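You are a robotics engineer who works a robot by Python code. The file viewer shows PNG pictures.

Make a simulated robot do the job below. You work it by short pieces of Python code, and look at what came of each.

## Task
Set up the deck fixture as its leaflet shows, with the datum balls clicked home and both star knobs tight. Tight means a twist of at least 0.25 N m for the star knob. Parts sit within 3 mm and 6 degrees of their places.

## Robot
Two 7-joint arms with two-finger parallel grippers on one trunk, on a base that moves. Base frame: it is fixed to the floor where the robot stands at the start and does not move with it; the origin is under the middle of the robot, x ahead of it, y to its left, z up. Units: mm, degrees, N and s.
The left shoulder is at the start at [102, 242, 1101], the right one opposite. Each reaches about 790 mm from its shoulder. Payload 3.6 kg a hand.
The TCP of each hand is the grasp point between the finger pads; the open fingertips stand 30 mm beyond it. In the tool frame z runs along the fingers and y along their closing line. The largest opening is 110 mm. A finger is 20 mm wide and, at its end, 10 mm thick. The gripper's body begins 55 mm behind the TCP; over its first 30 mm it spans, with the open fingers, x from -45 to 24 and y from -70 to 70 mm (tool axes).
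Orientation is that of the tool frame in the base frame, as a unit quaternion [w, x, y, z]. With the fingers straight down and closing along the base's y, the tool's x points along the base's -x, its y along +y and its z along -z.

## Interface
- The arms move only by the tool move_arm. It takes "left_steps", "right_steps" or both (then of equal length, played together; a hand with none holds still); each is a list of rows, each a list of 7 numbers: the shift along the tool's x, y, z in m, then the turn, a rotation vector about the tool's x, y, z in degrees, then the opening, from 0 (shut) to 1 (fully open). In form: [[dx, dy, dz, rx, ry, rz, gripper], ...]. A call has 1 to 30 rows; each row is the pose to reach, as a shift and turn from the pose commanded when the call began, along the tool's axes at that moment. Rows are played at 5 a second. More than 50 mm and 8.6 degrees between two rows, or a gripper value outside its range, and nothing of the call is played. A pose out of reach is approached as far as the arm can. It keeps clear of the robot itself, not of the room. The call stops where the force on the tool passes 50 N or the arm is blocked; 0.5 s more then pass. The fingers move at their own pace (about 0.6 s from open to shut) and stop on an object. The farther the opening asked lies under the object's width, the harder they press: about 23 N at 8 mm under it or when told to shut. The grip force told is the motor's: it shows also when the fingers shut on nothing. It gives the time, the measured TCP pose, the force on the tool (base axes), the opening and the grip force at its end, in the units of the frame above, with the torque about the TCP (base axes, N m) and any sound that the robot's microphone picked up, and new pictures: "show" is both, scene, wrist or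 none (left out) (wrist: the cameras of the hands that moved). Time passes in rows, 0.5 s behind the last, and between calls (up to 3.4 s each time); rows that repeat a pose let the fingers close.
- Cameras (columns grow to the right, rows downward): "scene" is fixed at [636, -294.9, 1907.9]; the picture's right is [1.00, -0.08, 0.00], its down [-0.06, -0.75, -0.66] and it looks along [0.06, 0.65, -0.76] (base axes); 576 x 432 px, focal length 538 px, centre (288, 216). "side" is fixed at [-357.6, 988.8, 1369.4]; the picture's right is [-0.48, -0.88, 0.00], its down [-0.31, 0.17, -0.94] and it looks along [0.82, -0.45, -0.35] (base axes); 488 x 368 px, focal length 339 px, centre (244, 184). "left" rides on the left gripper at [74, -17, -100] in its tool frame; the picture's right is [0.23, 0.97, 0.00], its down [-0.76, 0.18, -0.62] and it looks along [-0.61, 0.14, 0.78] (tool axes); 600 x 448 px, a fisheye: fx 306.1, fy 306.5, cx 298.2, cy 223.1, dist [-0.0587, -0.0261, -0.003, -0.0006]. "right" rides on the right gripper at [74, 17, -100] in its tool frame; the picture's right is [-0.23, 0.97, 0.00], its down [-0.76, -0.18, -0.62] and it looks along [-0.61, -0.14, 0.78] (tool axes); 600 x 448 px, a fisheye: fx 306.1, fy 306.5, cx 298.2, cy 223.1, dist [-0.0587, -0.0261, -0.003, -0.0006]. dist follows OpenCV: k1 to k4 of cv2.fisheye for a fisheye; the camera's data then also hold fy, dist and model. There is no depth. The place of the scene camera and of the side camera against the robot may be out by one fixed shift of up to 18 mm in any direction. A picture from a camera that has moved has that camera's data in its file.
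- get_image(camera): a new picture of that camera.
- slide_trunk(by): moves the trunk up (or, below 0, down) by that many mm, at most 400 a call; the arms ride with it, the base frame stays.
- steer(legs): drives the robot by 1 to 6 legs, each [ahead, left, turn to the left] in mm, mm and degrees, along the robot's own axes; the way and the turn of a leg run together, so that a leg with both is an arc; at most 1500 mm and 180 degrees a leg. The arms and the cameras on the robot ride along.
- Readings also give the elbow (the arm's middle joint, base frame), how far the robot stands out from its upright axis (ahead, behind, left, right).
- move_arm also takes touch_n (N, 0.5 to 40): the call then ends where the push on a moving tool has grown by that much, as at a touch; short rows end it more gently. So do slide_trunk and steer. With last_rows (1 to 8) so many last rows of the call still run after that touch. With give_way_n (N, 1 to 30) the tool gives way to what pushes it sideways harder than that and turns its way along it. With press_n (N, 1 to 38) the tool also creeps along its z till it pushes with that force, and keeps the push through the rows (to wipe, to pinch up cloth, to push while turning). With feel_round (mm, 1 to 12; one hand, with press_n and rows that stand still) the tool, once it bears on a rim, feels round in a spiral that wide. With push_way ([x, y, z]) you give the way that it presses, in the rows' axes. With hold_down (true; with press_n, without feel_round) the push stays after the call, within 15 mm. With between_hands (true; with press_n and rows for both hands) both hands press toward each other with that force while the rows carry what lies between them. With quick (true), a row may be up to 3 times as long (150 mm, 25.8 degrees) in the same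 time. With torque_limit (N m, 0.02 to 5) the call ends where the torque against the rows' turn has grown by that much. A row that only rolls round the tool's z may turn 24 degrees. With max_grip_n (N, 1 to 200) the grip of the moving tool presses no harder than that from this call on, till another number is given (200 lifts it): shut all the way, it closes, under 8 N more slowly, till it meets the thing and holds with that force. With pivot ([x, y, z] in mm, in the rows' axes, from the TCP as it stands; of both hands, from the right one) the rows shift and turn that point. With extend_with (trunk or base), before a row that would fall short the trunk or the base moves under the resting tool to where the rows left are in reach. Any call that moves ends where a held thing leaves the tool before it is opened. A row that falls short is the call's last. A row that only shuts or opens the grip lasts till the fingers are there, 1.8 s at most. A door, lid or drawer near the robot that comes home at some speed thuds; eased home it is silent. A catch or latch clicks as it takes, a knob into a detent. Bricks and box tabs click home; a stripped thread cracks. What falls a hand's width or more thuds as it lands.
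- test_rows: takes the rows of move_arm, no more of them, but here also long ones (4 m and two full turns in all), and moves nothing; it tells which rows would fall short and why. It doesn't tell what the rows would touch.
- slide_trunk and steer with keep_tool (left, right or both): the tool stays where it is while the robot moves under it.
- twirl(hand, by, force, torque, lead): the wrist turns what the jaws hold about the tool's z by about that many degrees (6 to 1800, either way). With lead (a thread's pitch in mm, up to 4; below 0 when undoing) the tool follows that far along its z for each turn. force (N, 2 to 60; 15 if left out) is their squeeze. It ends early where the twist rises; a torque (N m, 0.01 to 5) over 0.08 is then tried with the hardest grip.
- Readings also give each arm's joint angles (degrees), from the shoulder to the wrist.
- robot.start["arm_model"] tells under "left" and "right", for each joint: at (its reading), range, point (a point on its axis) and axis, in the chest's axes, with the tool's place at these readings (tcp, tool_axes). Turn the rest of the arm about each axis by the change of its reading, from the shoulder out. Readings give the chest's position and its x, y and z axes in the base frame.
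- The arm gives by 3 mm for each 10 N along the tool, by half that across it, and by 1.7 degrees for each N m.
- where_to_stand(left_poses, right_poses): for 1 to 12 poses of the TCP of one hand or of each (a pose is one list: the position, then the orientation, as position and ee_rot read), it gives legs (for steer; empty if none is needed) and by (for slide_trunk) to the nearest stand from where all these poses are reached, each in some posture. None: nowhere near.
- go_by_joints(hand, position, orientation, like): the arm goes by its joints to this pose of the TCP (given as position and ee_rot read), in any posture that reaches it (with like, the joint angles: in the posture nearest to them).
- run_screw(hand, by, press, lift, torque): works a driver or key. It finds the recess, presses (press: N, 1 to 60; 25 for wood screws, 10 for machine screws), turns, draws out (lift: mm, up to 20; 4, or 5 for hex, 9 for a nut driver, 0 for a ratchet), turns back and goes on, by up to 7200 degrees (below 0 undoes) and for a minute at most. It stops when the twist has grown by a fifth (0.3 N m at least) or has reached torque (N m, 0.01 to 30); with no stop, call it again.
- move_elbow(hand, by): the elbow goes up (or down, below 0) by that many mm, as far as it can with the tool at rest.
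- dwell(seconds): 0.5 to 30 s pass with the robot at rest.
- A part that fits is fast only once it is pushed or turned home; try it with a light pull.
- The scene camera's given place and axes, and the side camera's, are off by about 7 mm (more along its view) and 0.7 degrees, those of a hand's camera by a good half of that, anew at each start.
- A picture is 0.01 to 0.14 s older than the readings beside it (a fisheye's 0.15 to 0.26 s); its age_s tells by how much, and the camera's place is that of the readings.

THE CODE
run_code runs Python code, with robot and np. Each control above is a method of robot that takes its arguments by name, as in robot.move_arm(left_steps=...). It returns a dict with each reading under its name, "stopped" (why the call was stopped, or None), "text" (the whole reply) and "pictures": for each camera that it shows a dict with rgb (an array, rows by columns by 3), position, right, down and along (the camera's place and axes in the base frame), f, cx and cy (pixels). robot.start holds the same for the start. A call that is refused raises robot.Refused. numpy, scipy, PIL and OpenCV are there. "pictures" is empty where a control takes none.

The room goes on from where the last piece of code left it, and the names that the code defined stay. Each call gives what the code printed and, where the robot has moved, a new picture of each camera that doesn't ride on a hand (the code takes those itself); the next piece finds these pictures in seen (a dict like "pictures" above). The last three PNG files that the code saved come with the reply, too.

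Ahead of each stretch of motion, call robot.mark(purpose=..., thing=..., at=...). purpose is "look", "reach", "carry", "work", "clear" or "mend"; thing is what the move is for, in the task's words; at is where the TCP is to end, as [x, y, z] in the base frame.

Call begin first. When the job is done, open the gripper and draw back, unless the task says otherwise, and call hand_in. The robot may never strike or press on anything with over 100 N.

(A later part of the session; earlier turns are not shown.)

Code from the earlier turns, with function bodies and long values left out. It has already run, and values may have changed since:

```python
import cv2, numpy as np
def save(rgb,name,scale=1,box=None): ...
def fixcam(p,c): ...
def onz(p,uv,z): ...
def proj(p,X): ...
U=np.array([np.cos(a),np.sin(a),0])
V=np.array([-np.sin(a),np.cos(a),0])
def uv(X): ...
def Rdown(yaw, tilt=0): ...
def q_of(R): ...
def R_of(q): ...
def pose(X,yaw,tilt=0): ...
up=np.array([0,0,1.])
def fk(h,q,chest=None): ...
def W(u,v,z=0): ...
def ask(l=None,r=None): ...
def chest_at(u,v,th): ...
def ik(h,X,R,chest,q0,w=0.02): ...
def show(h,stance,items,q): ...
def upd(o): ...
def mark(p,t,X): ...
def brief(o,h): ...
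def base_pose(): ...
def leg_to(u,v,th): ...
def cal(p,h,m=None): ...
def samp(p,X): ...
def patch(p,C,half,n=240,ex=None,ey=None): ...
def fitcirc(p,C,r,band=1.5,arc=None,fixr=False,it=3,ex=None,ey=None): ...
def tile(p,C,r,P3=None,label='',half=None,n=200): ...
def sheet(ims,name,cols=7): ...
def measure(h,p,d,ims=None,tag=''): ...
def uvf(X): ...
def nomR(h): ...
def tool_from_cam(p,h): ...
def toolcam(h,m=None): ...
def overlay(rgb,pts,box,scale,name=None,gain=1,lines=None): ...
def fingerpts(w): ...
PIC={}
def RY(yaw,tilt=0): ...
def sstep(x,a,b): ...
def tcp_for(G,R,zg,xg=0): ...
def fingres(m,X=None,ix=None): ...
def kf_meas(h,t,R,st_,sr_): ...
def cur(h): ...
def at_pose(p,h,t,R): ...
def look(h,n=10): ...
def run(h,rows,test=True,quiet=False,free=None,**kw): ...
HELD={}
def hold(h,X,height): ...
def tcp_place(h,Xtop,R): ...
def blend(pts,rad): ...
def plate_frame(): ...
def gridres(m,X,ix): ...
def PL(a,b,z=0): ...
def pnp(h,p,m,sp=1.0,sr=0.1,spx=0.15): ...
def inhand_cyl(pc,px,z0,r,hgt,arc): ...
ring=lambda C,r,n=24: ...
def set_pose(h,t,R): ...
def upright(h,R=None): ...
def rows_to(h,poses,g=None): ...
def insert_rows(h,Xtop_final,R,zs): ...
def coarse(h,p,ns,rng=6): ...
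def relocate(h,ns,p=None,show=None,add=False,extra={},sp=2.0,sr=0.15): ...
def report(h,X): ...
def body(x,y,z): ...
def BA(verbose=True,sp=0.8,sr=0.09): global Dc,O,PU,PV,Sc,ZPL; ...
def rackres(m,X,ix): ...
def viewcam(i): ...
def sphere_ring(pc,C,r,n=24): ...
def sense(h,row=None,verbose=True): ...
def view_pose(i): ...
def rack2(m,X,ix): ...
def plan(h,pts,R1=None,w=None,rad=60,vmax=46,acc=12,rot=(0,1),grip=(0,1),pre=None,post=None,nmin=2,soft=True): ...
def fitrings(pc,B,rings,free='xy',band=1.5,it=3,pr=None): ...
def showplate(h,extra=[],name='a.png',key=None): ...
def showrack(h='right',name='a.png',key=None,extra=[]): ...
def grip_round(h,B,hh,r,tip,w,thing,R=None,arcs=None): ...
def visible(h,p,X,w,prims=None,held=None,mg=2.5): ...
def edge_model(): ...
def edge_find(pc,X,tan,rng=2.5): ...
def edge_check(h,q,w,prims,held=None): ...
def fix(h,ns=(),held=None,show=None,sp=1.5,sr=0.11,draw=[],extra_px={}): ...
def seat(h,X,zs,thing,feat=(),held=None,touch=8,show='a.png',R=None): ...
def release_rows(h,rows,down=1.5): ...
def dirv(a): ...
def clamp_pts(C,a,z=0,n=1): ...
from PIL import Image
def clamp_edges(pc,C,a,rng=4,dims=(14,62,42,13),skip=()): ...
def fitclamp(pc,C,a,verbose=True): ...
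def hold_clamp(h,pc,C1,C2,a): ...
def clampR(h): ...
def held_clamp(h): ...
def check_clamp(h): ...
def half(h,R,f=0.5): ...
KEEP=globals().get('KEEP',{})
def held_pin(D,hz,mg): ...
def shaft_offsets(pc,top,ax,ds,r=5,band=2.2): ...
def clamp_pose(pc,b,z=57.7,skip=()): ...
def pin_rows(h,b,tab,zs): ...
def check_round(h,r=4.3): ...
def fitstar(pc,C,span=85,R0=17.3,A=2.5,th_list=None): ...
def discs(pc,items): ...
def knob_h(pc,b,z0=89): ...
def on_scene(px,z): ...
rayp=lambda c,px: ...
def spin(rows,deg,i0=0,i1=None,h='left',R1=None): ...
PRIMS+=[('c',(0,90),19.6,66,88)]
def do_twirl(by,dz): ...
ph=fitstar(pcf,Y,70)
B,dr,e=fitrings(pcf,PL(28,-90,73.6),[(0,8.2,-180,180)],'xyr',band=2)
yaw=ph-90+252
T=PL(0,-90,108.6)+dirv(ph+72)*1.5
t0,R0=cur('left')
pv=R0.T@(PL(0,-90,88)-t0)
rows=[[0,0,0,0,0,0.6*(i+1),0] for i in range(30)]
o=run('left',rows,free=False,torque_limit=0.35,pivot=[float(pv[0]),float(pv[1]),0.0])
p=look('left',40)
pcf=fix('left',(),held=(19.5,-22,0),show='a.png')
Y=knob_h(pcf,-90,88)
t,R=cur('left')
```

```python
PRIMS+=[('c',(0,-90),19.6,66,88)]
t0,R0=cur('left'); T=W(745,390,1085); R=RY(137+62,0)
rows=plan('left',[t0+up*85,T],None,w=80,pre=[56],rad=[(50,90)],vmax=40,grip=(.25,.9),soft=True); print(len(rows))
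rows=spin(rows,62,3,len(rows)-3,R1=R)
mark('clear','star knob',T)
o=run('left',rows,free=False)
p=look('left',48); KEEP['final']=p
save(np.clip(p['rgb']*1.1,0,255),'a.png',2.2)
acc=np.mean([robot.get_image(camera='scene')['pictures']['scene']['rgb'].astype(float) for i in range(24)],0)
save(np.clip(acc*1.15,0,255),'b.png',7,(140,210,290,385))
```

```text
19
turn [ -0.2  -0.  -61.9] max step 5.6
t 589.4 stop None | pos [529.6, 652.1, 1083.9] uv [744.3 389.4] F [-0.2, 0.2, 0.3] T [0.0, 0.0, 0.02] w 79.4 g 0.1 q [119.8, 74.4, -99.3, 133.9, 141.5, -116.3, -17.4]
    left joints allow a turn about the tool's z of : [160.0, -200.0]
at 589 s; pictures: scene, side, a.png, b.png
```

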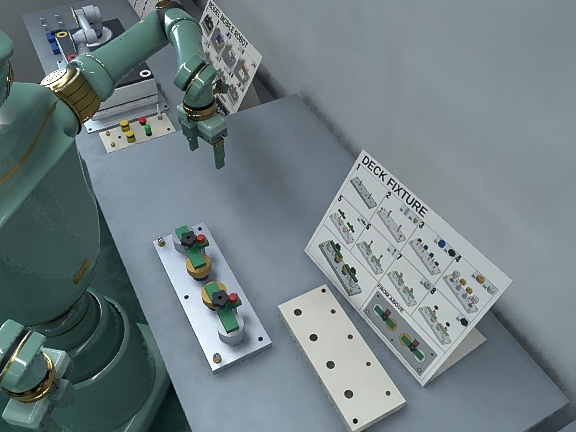

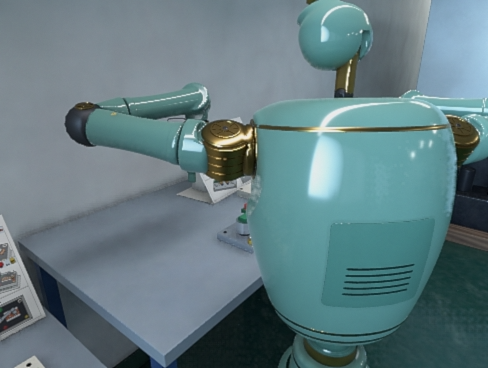

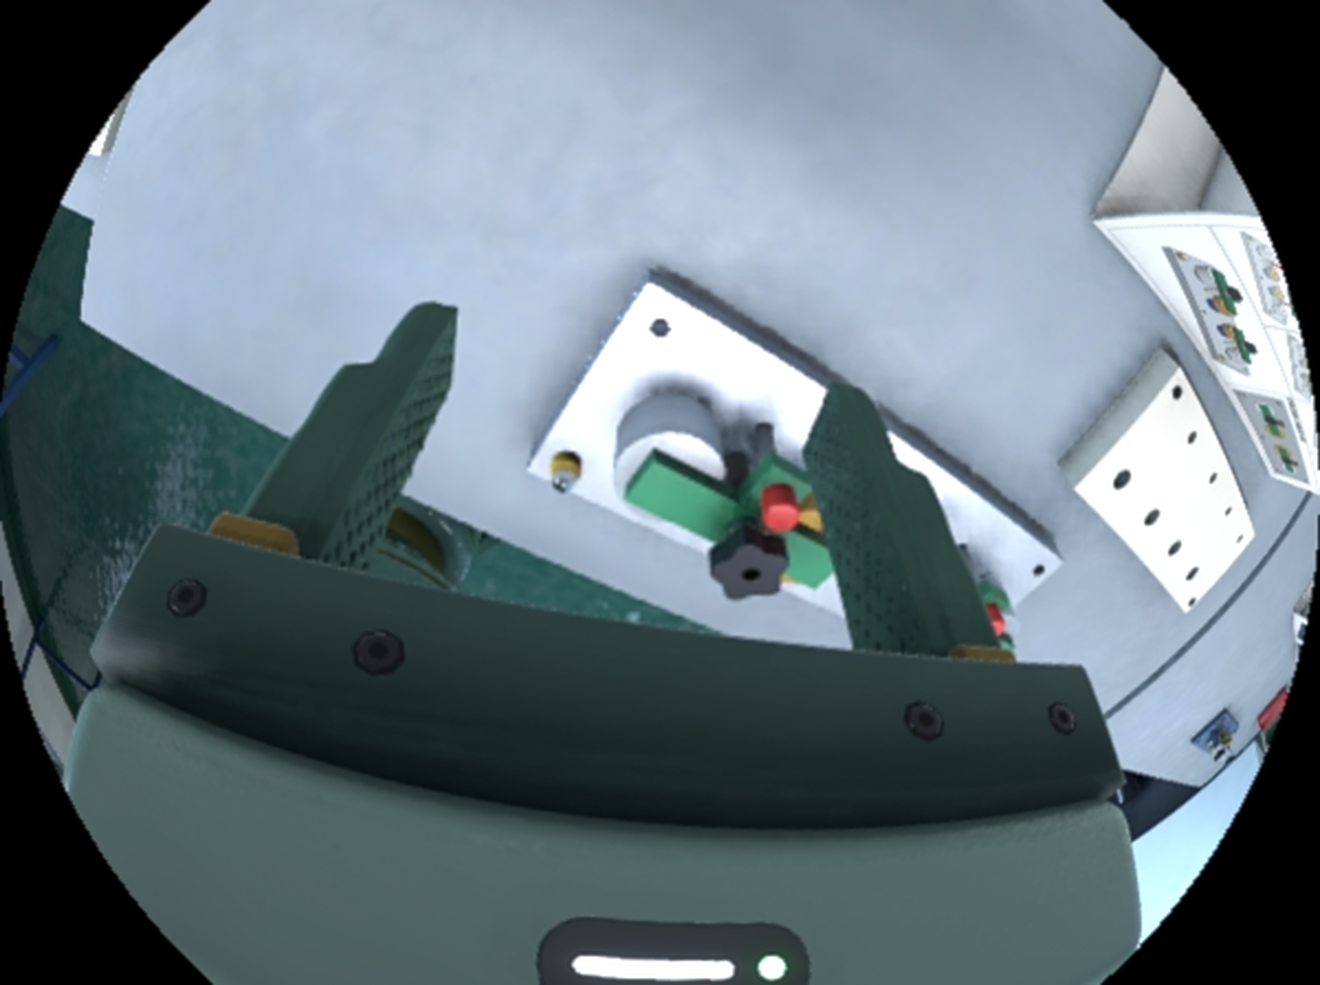

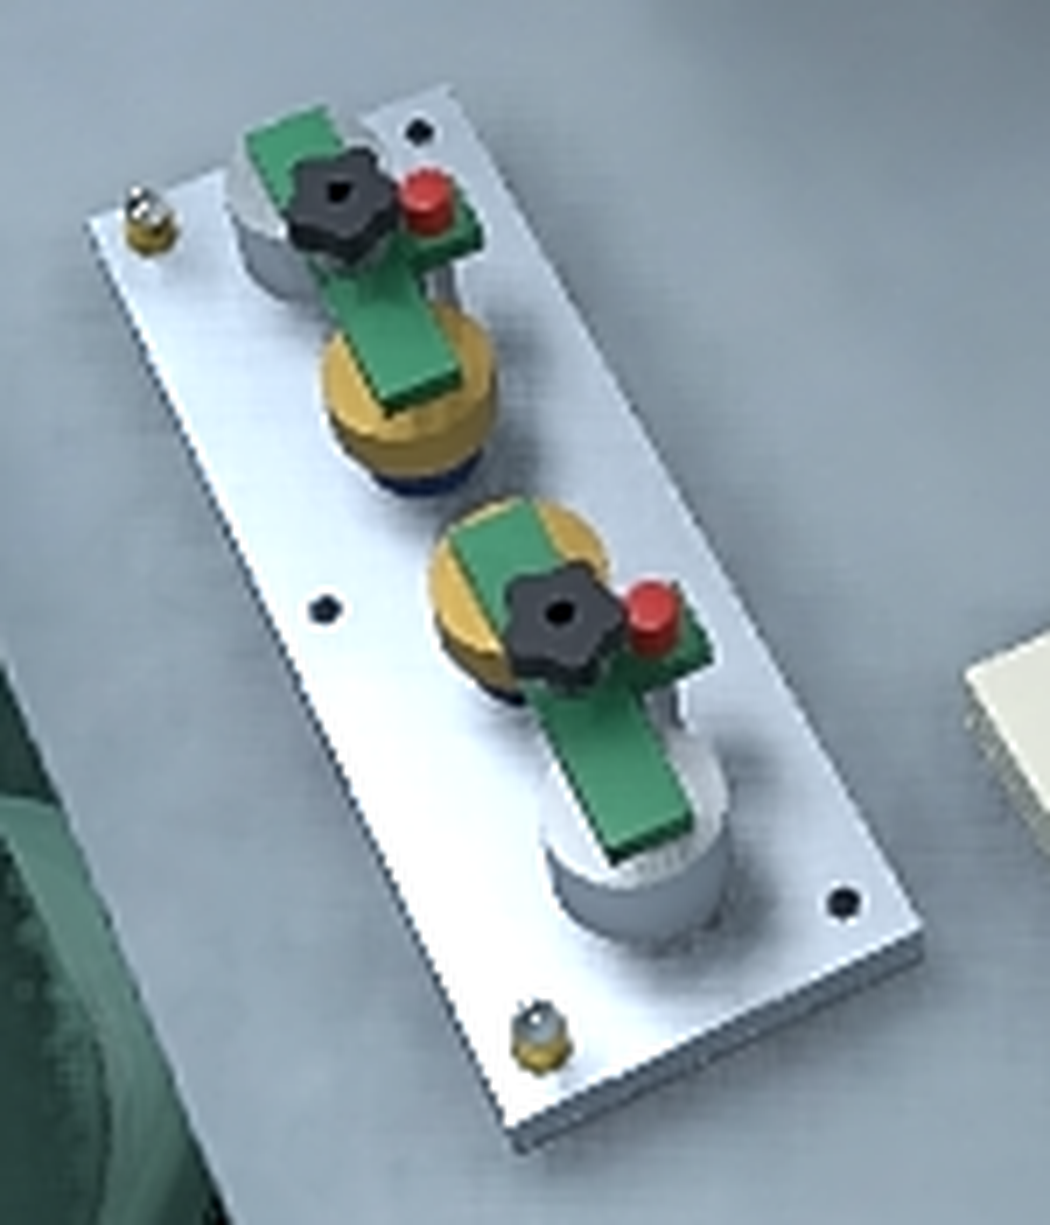

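```python
HELD['left']=dict(top=np.array([0,0,-200.]),ax=np.array([0,0,-1.]),hgt=1)
pcf=fix('left',('boBL','boBR'),sp=2.5)
Y=knob_h(pcf,90,88); fitstar(pcf,Y,80)
s0=robot.start['pictures']['scene']['rgb']; s1=seen['scene']['rgb']; d0=robot.start['pictures']['side']['rgb']; d1=seen['side']['rgb']
S=Image.new('RGB',(1152,800)); S.paste(Image.fromarray(np.asarray(s0).astype('uint8')),(0,0)); S.paste(Image.fromarray(np.asarray(s1).astype('uint8')),(576,0))
S.paste(Image.fromarray(np.asarray(d0).astype('uint8')),(0,432)); S.paste(Image.fromarray(np.asarray(d1).astype('uint8')),(576,432)); S.resize((1500,1042),Image.LANCZOS).save('a.png')
```

```text
fix shift [-0.77 -0.34  0.43 -0.08 -0.11 -0.  ] sd [0.64 0.48 1.09] {'F': (25, 0.07), 'B': (46, -0.08), 'L': (32, 0.0), 'R': (11, 0.02)} {'boBL': 0.21, 'boBR': 0.14}
knob top 88.15 side offset 0.09 r 3.91 0.27
star [17.11  2.09  0.11] phase -30.7 res 0.17
at 589 s; pictures: a.png
```

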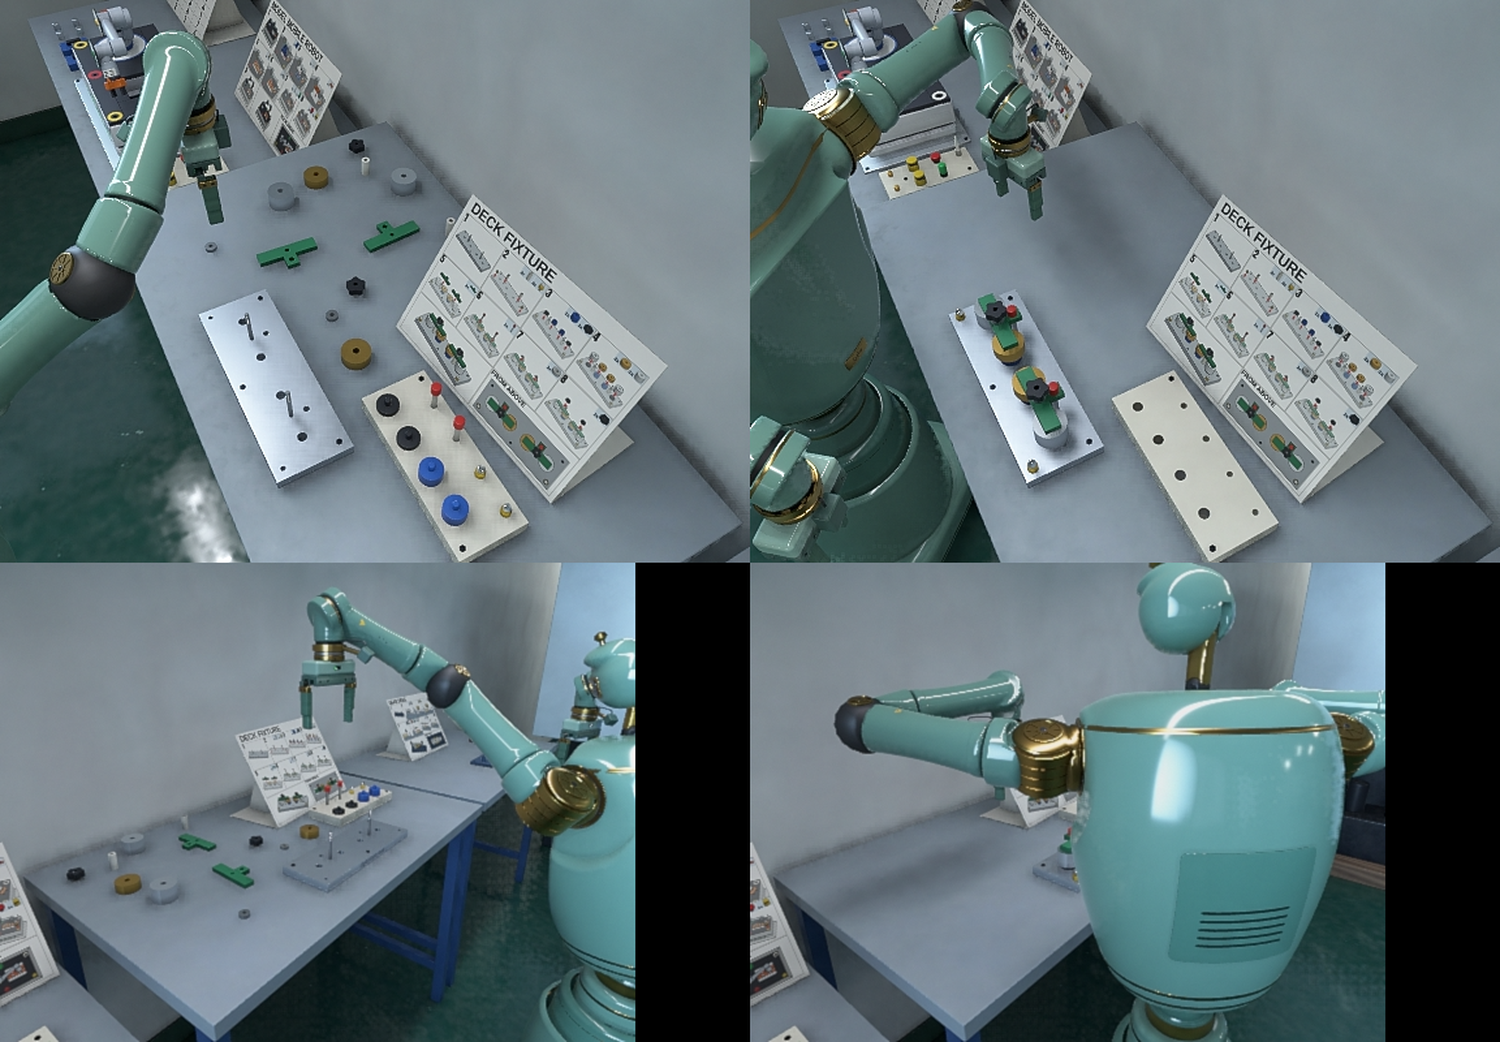

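Request:
hand_in()

```text
Handed in.
```

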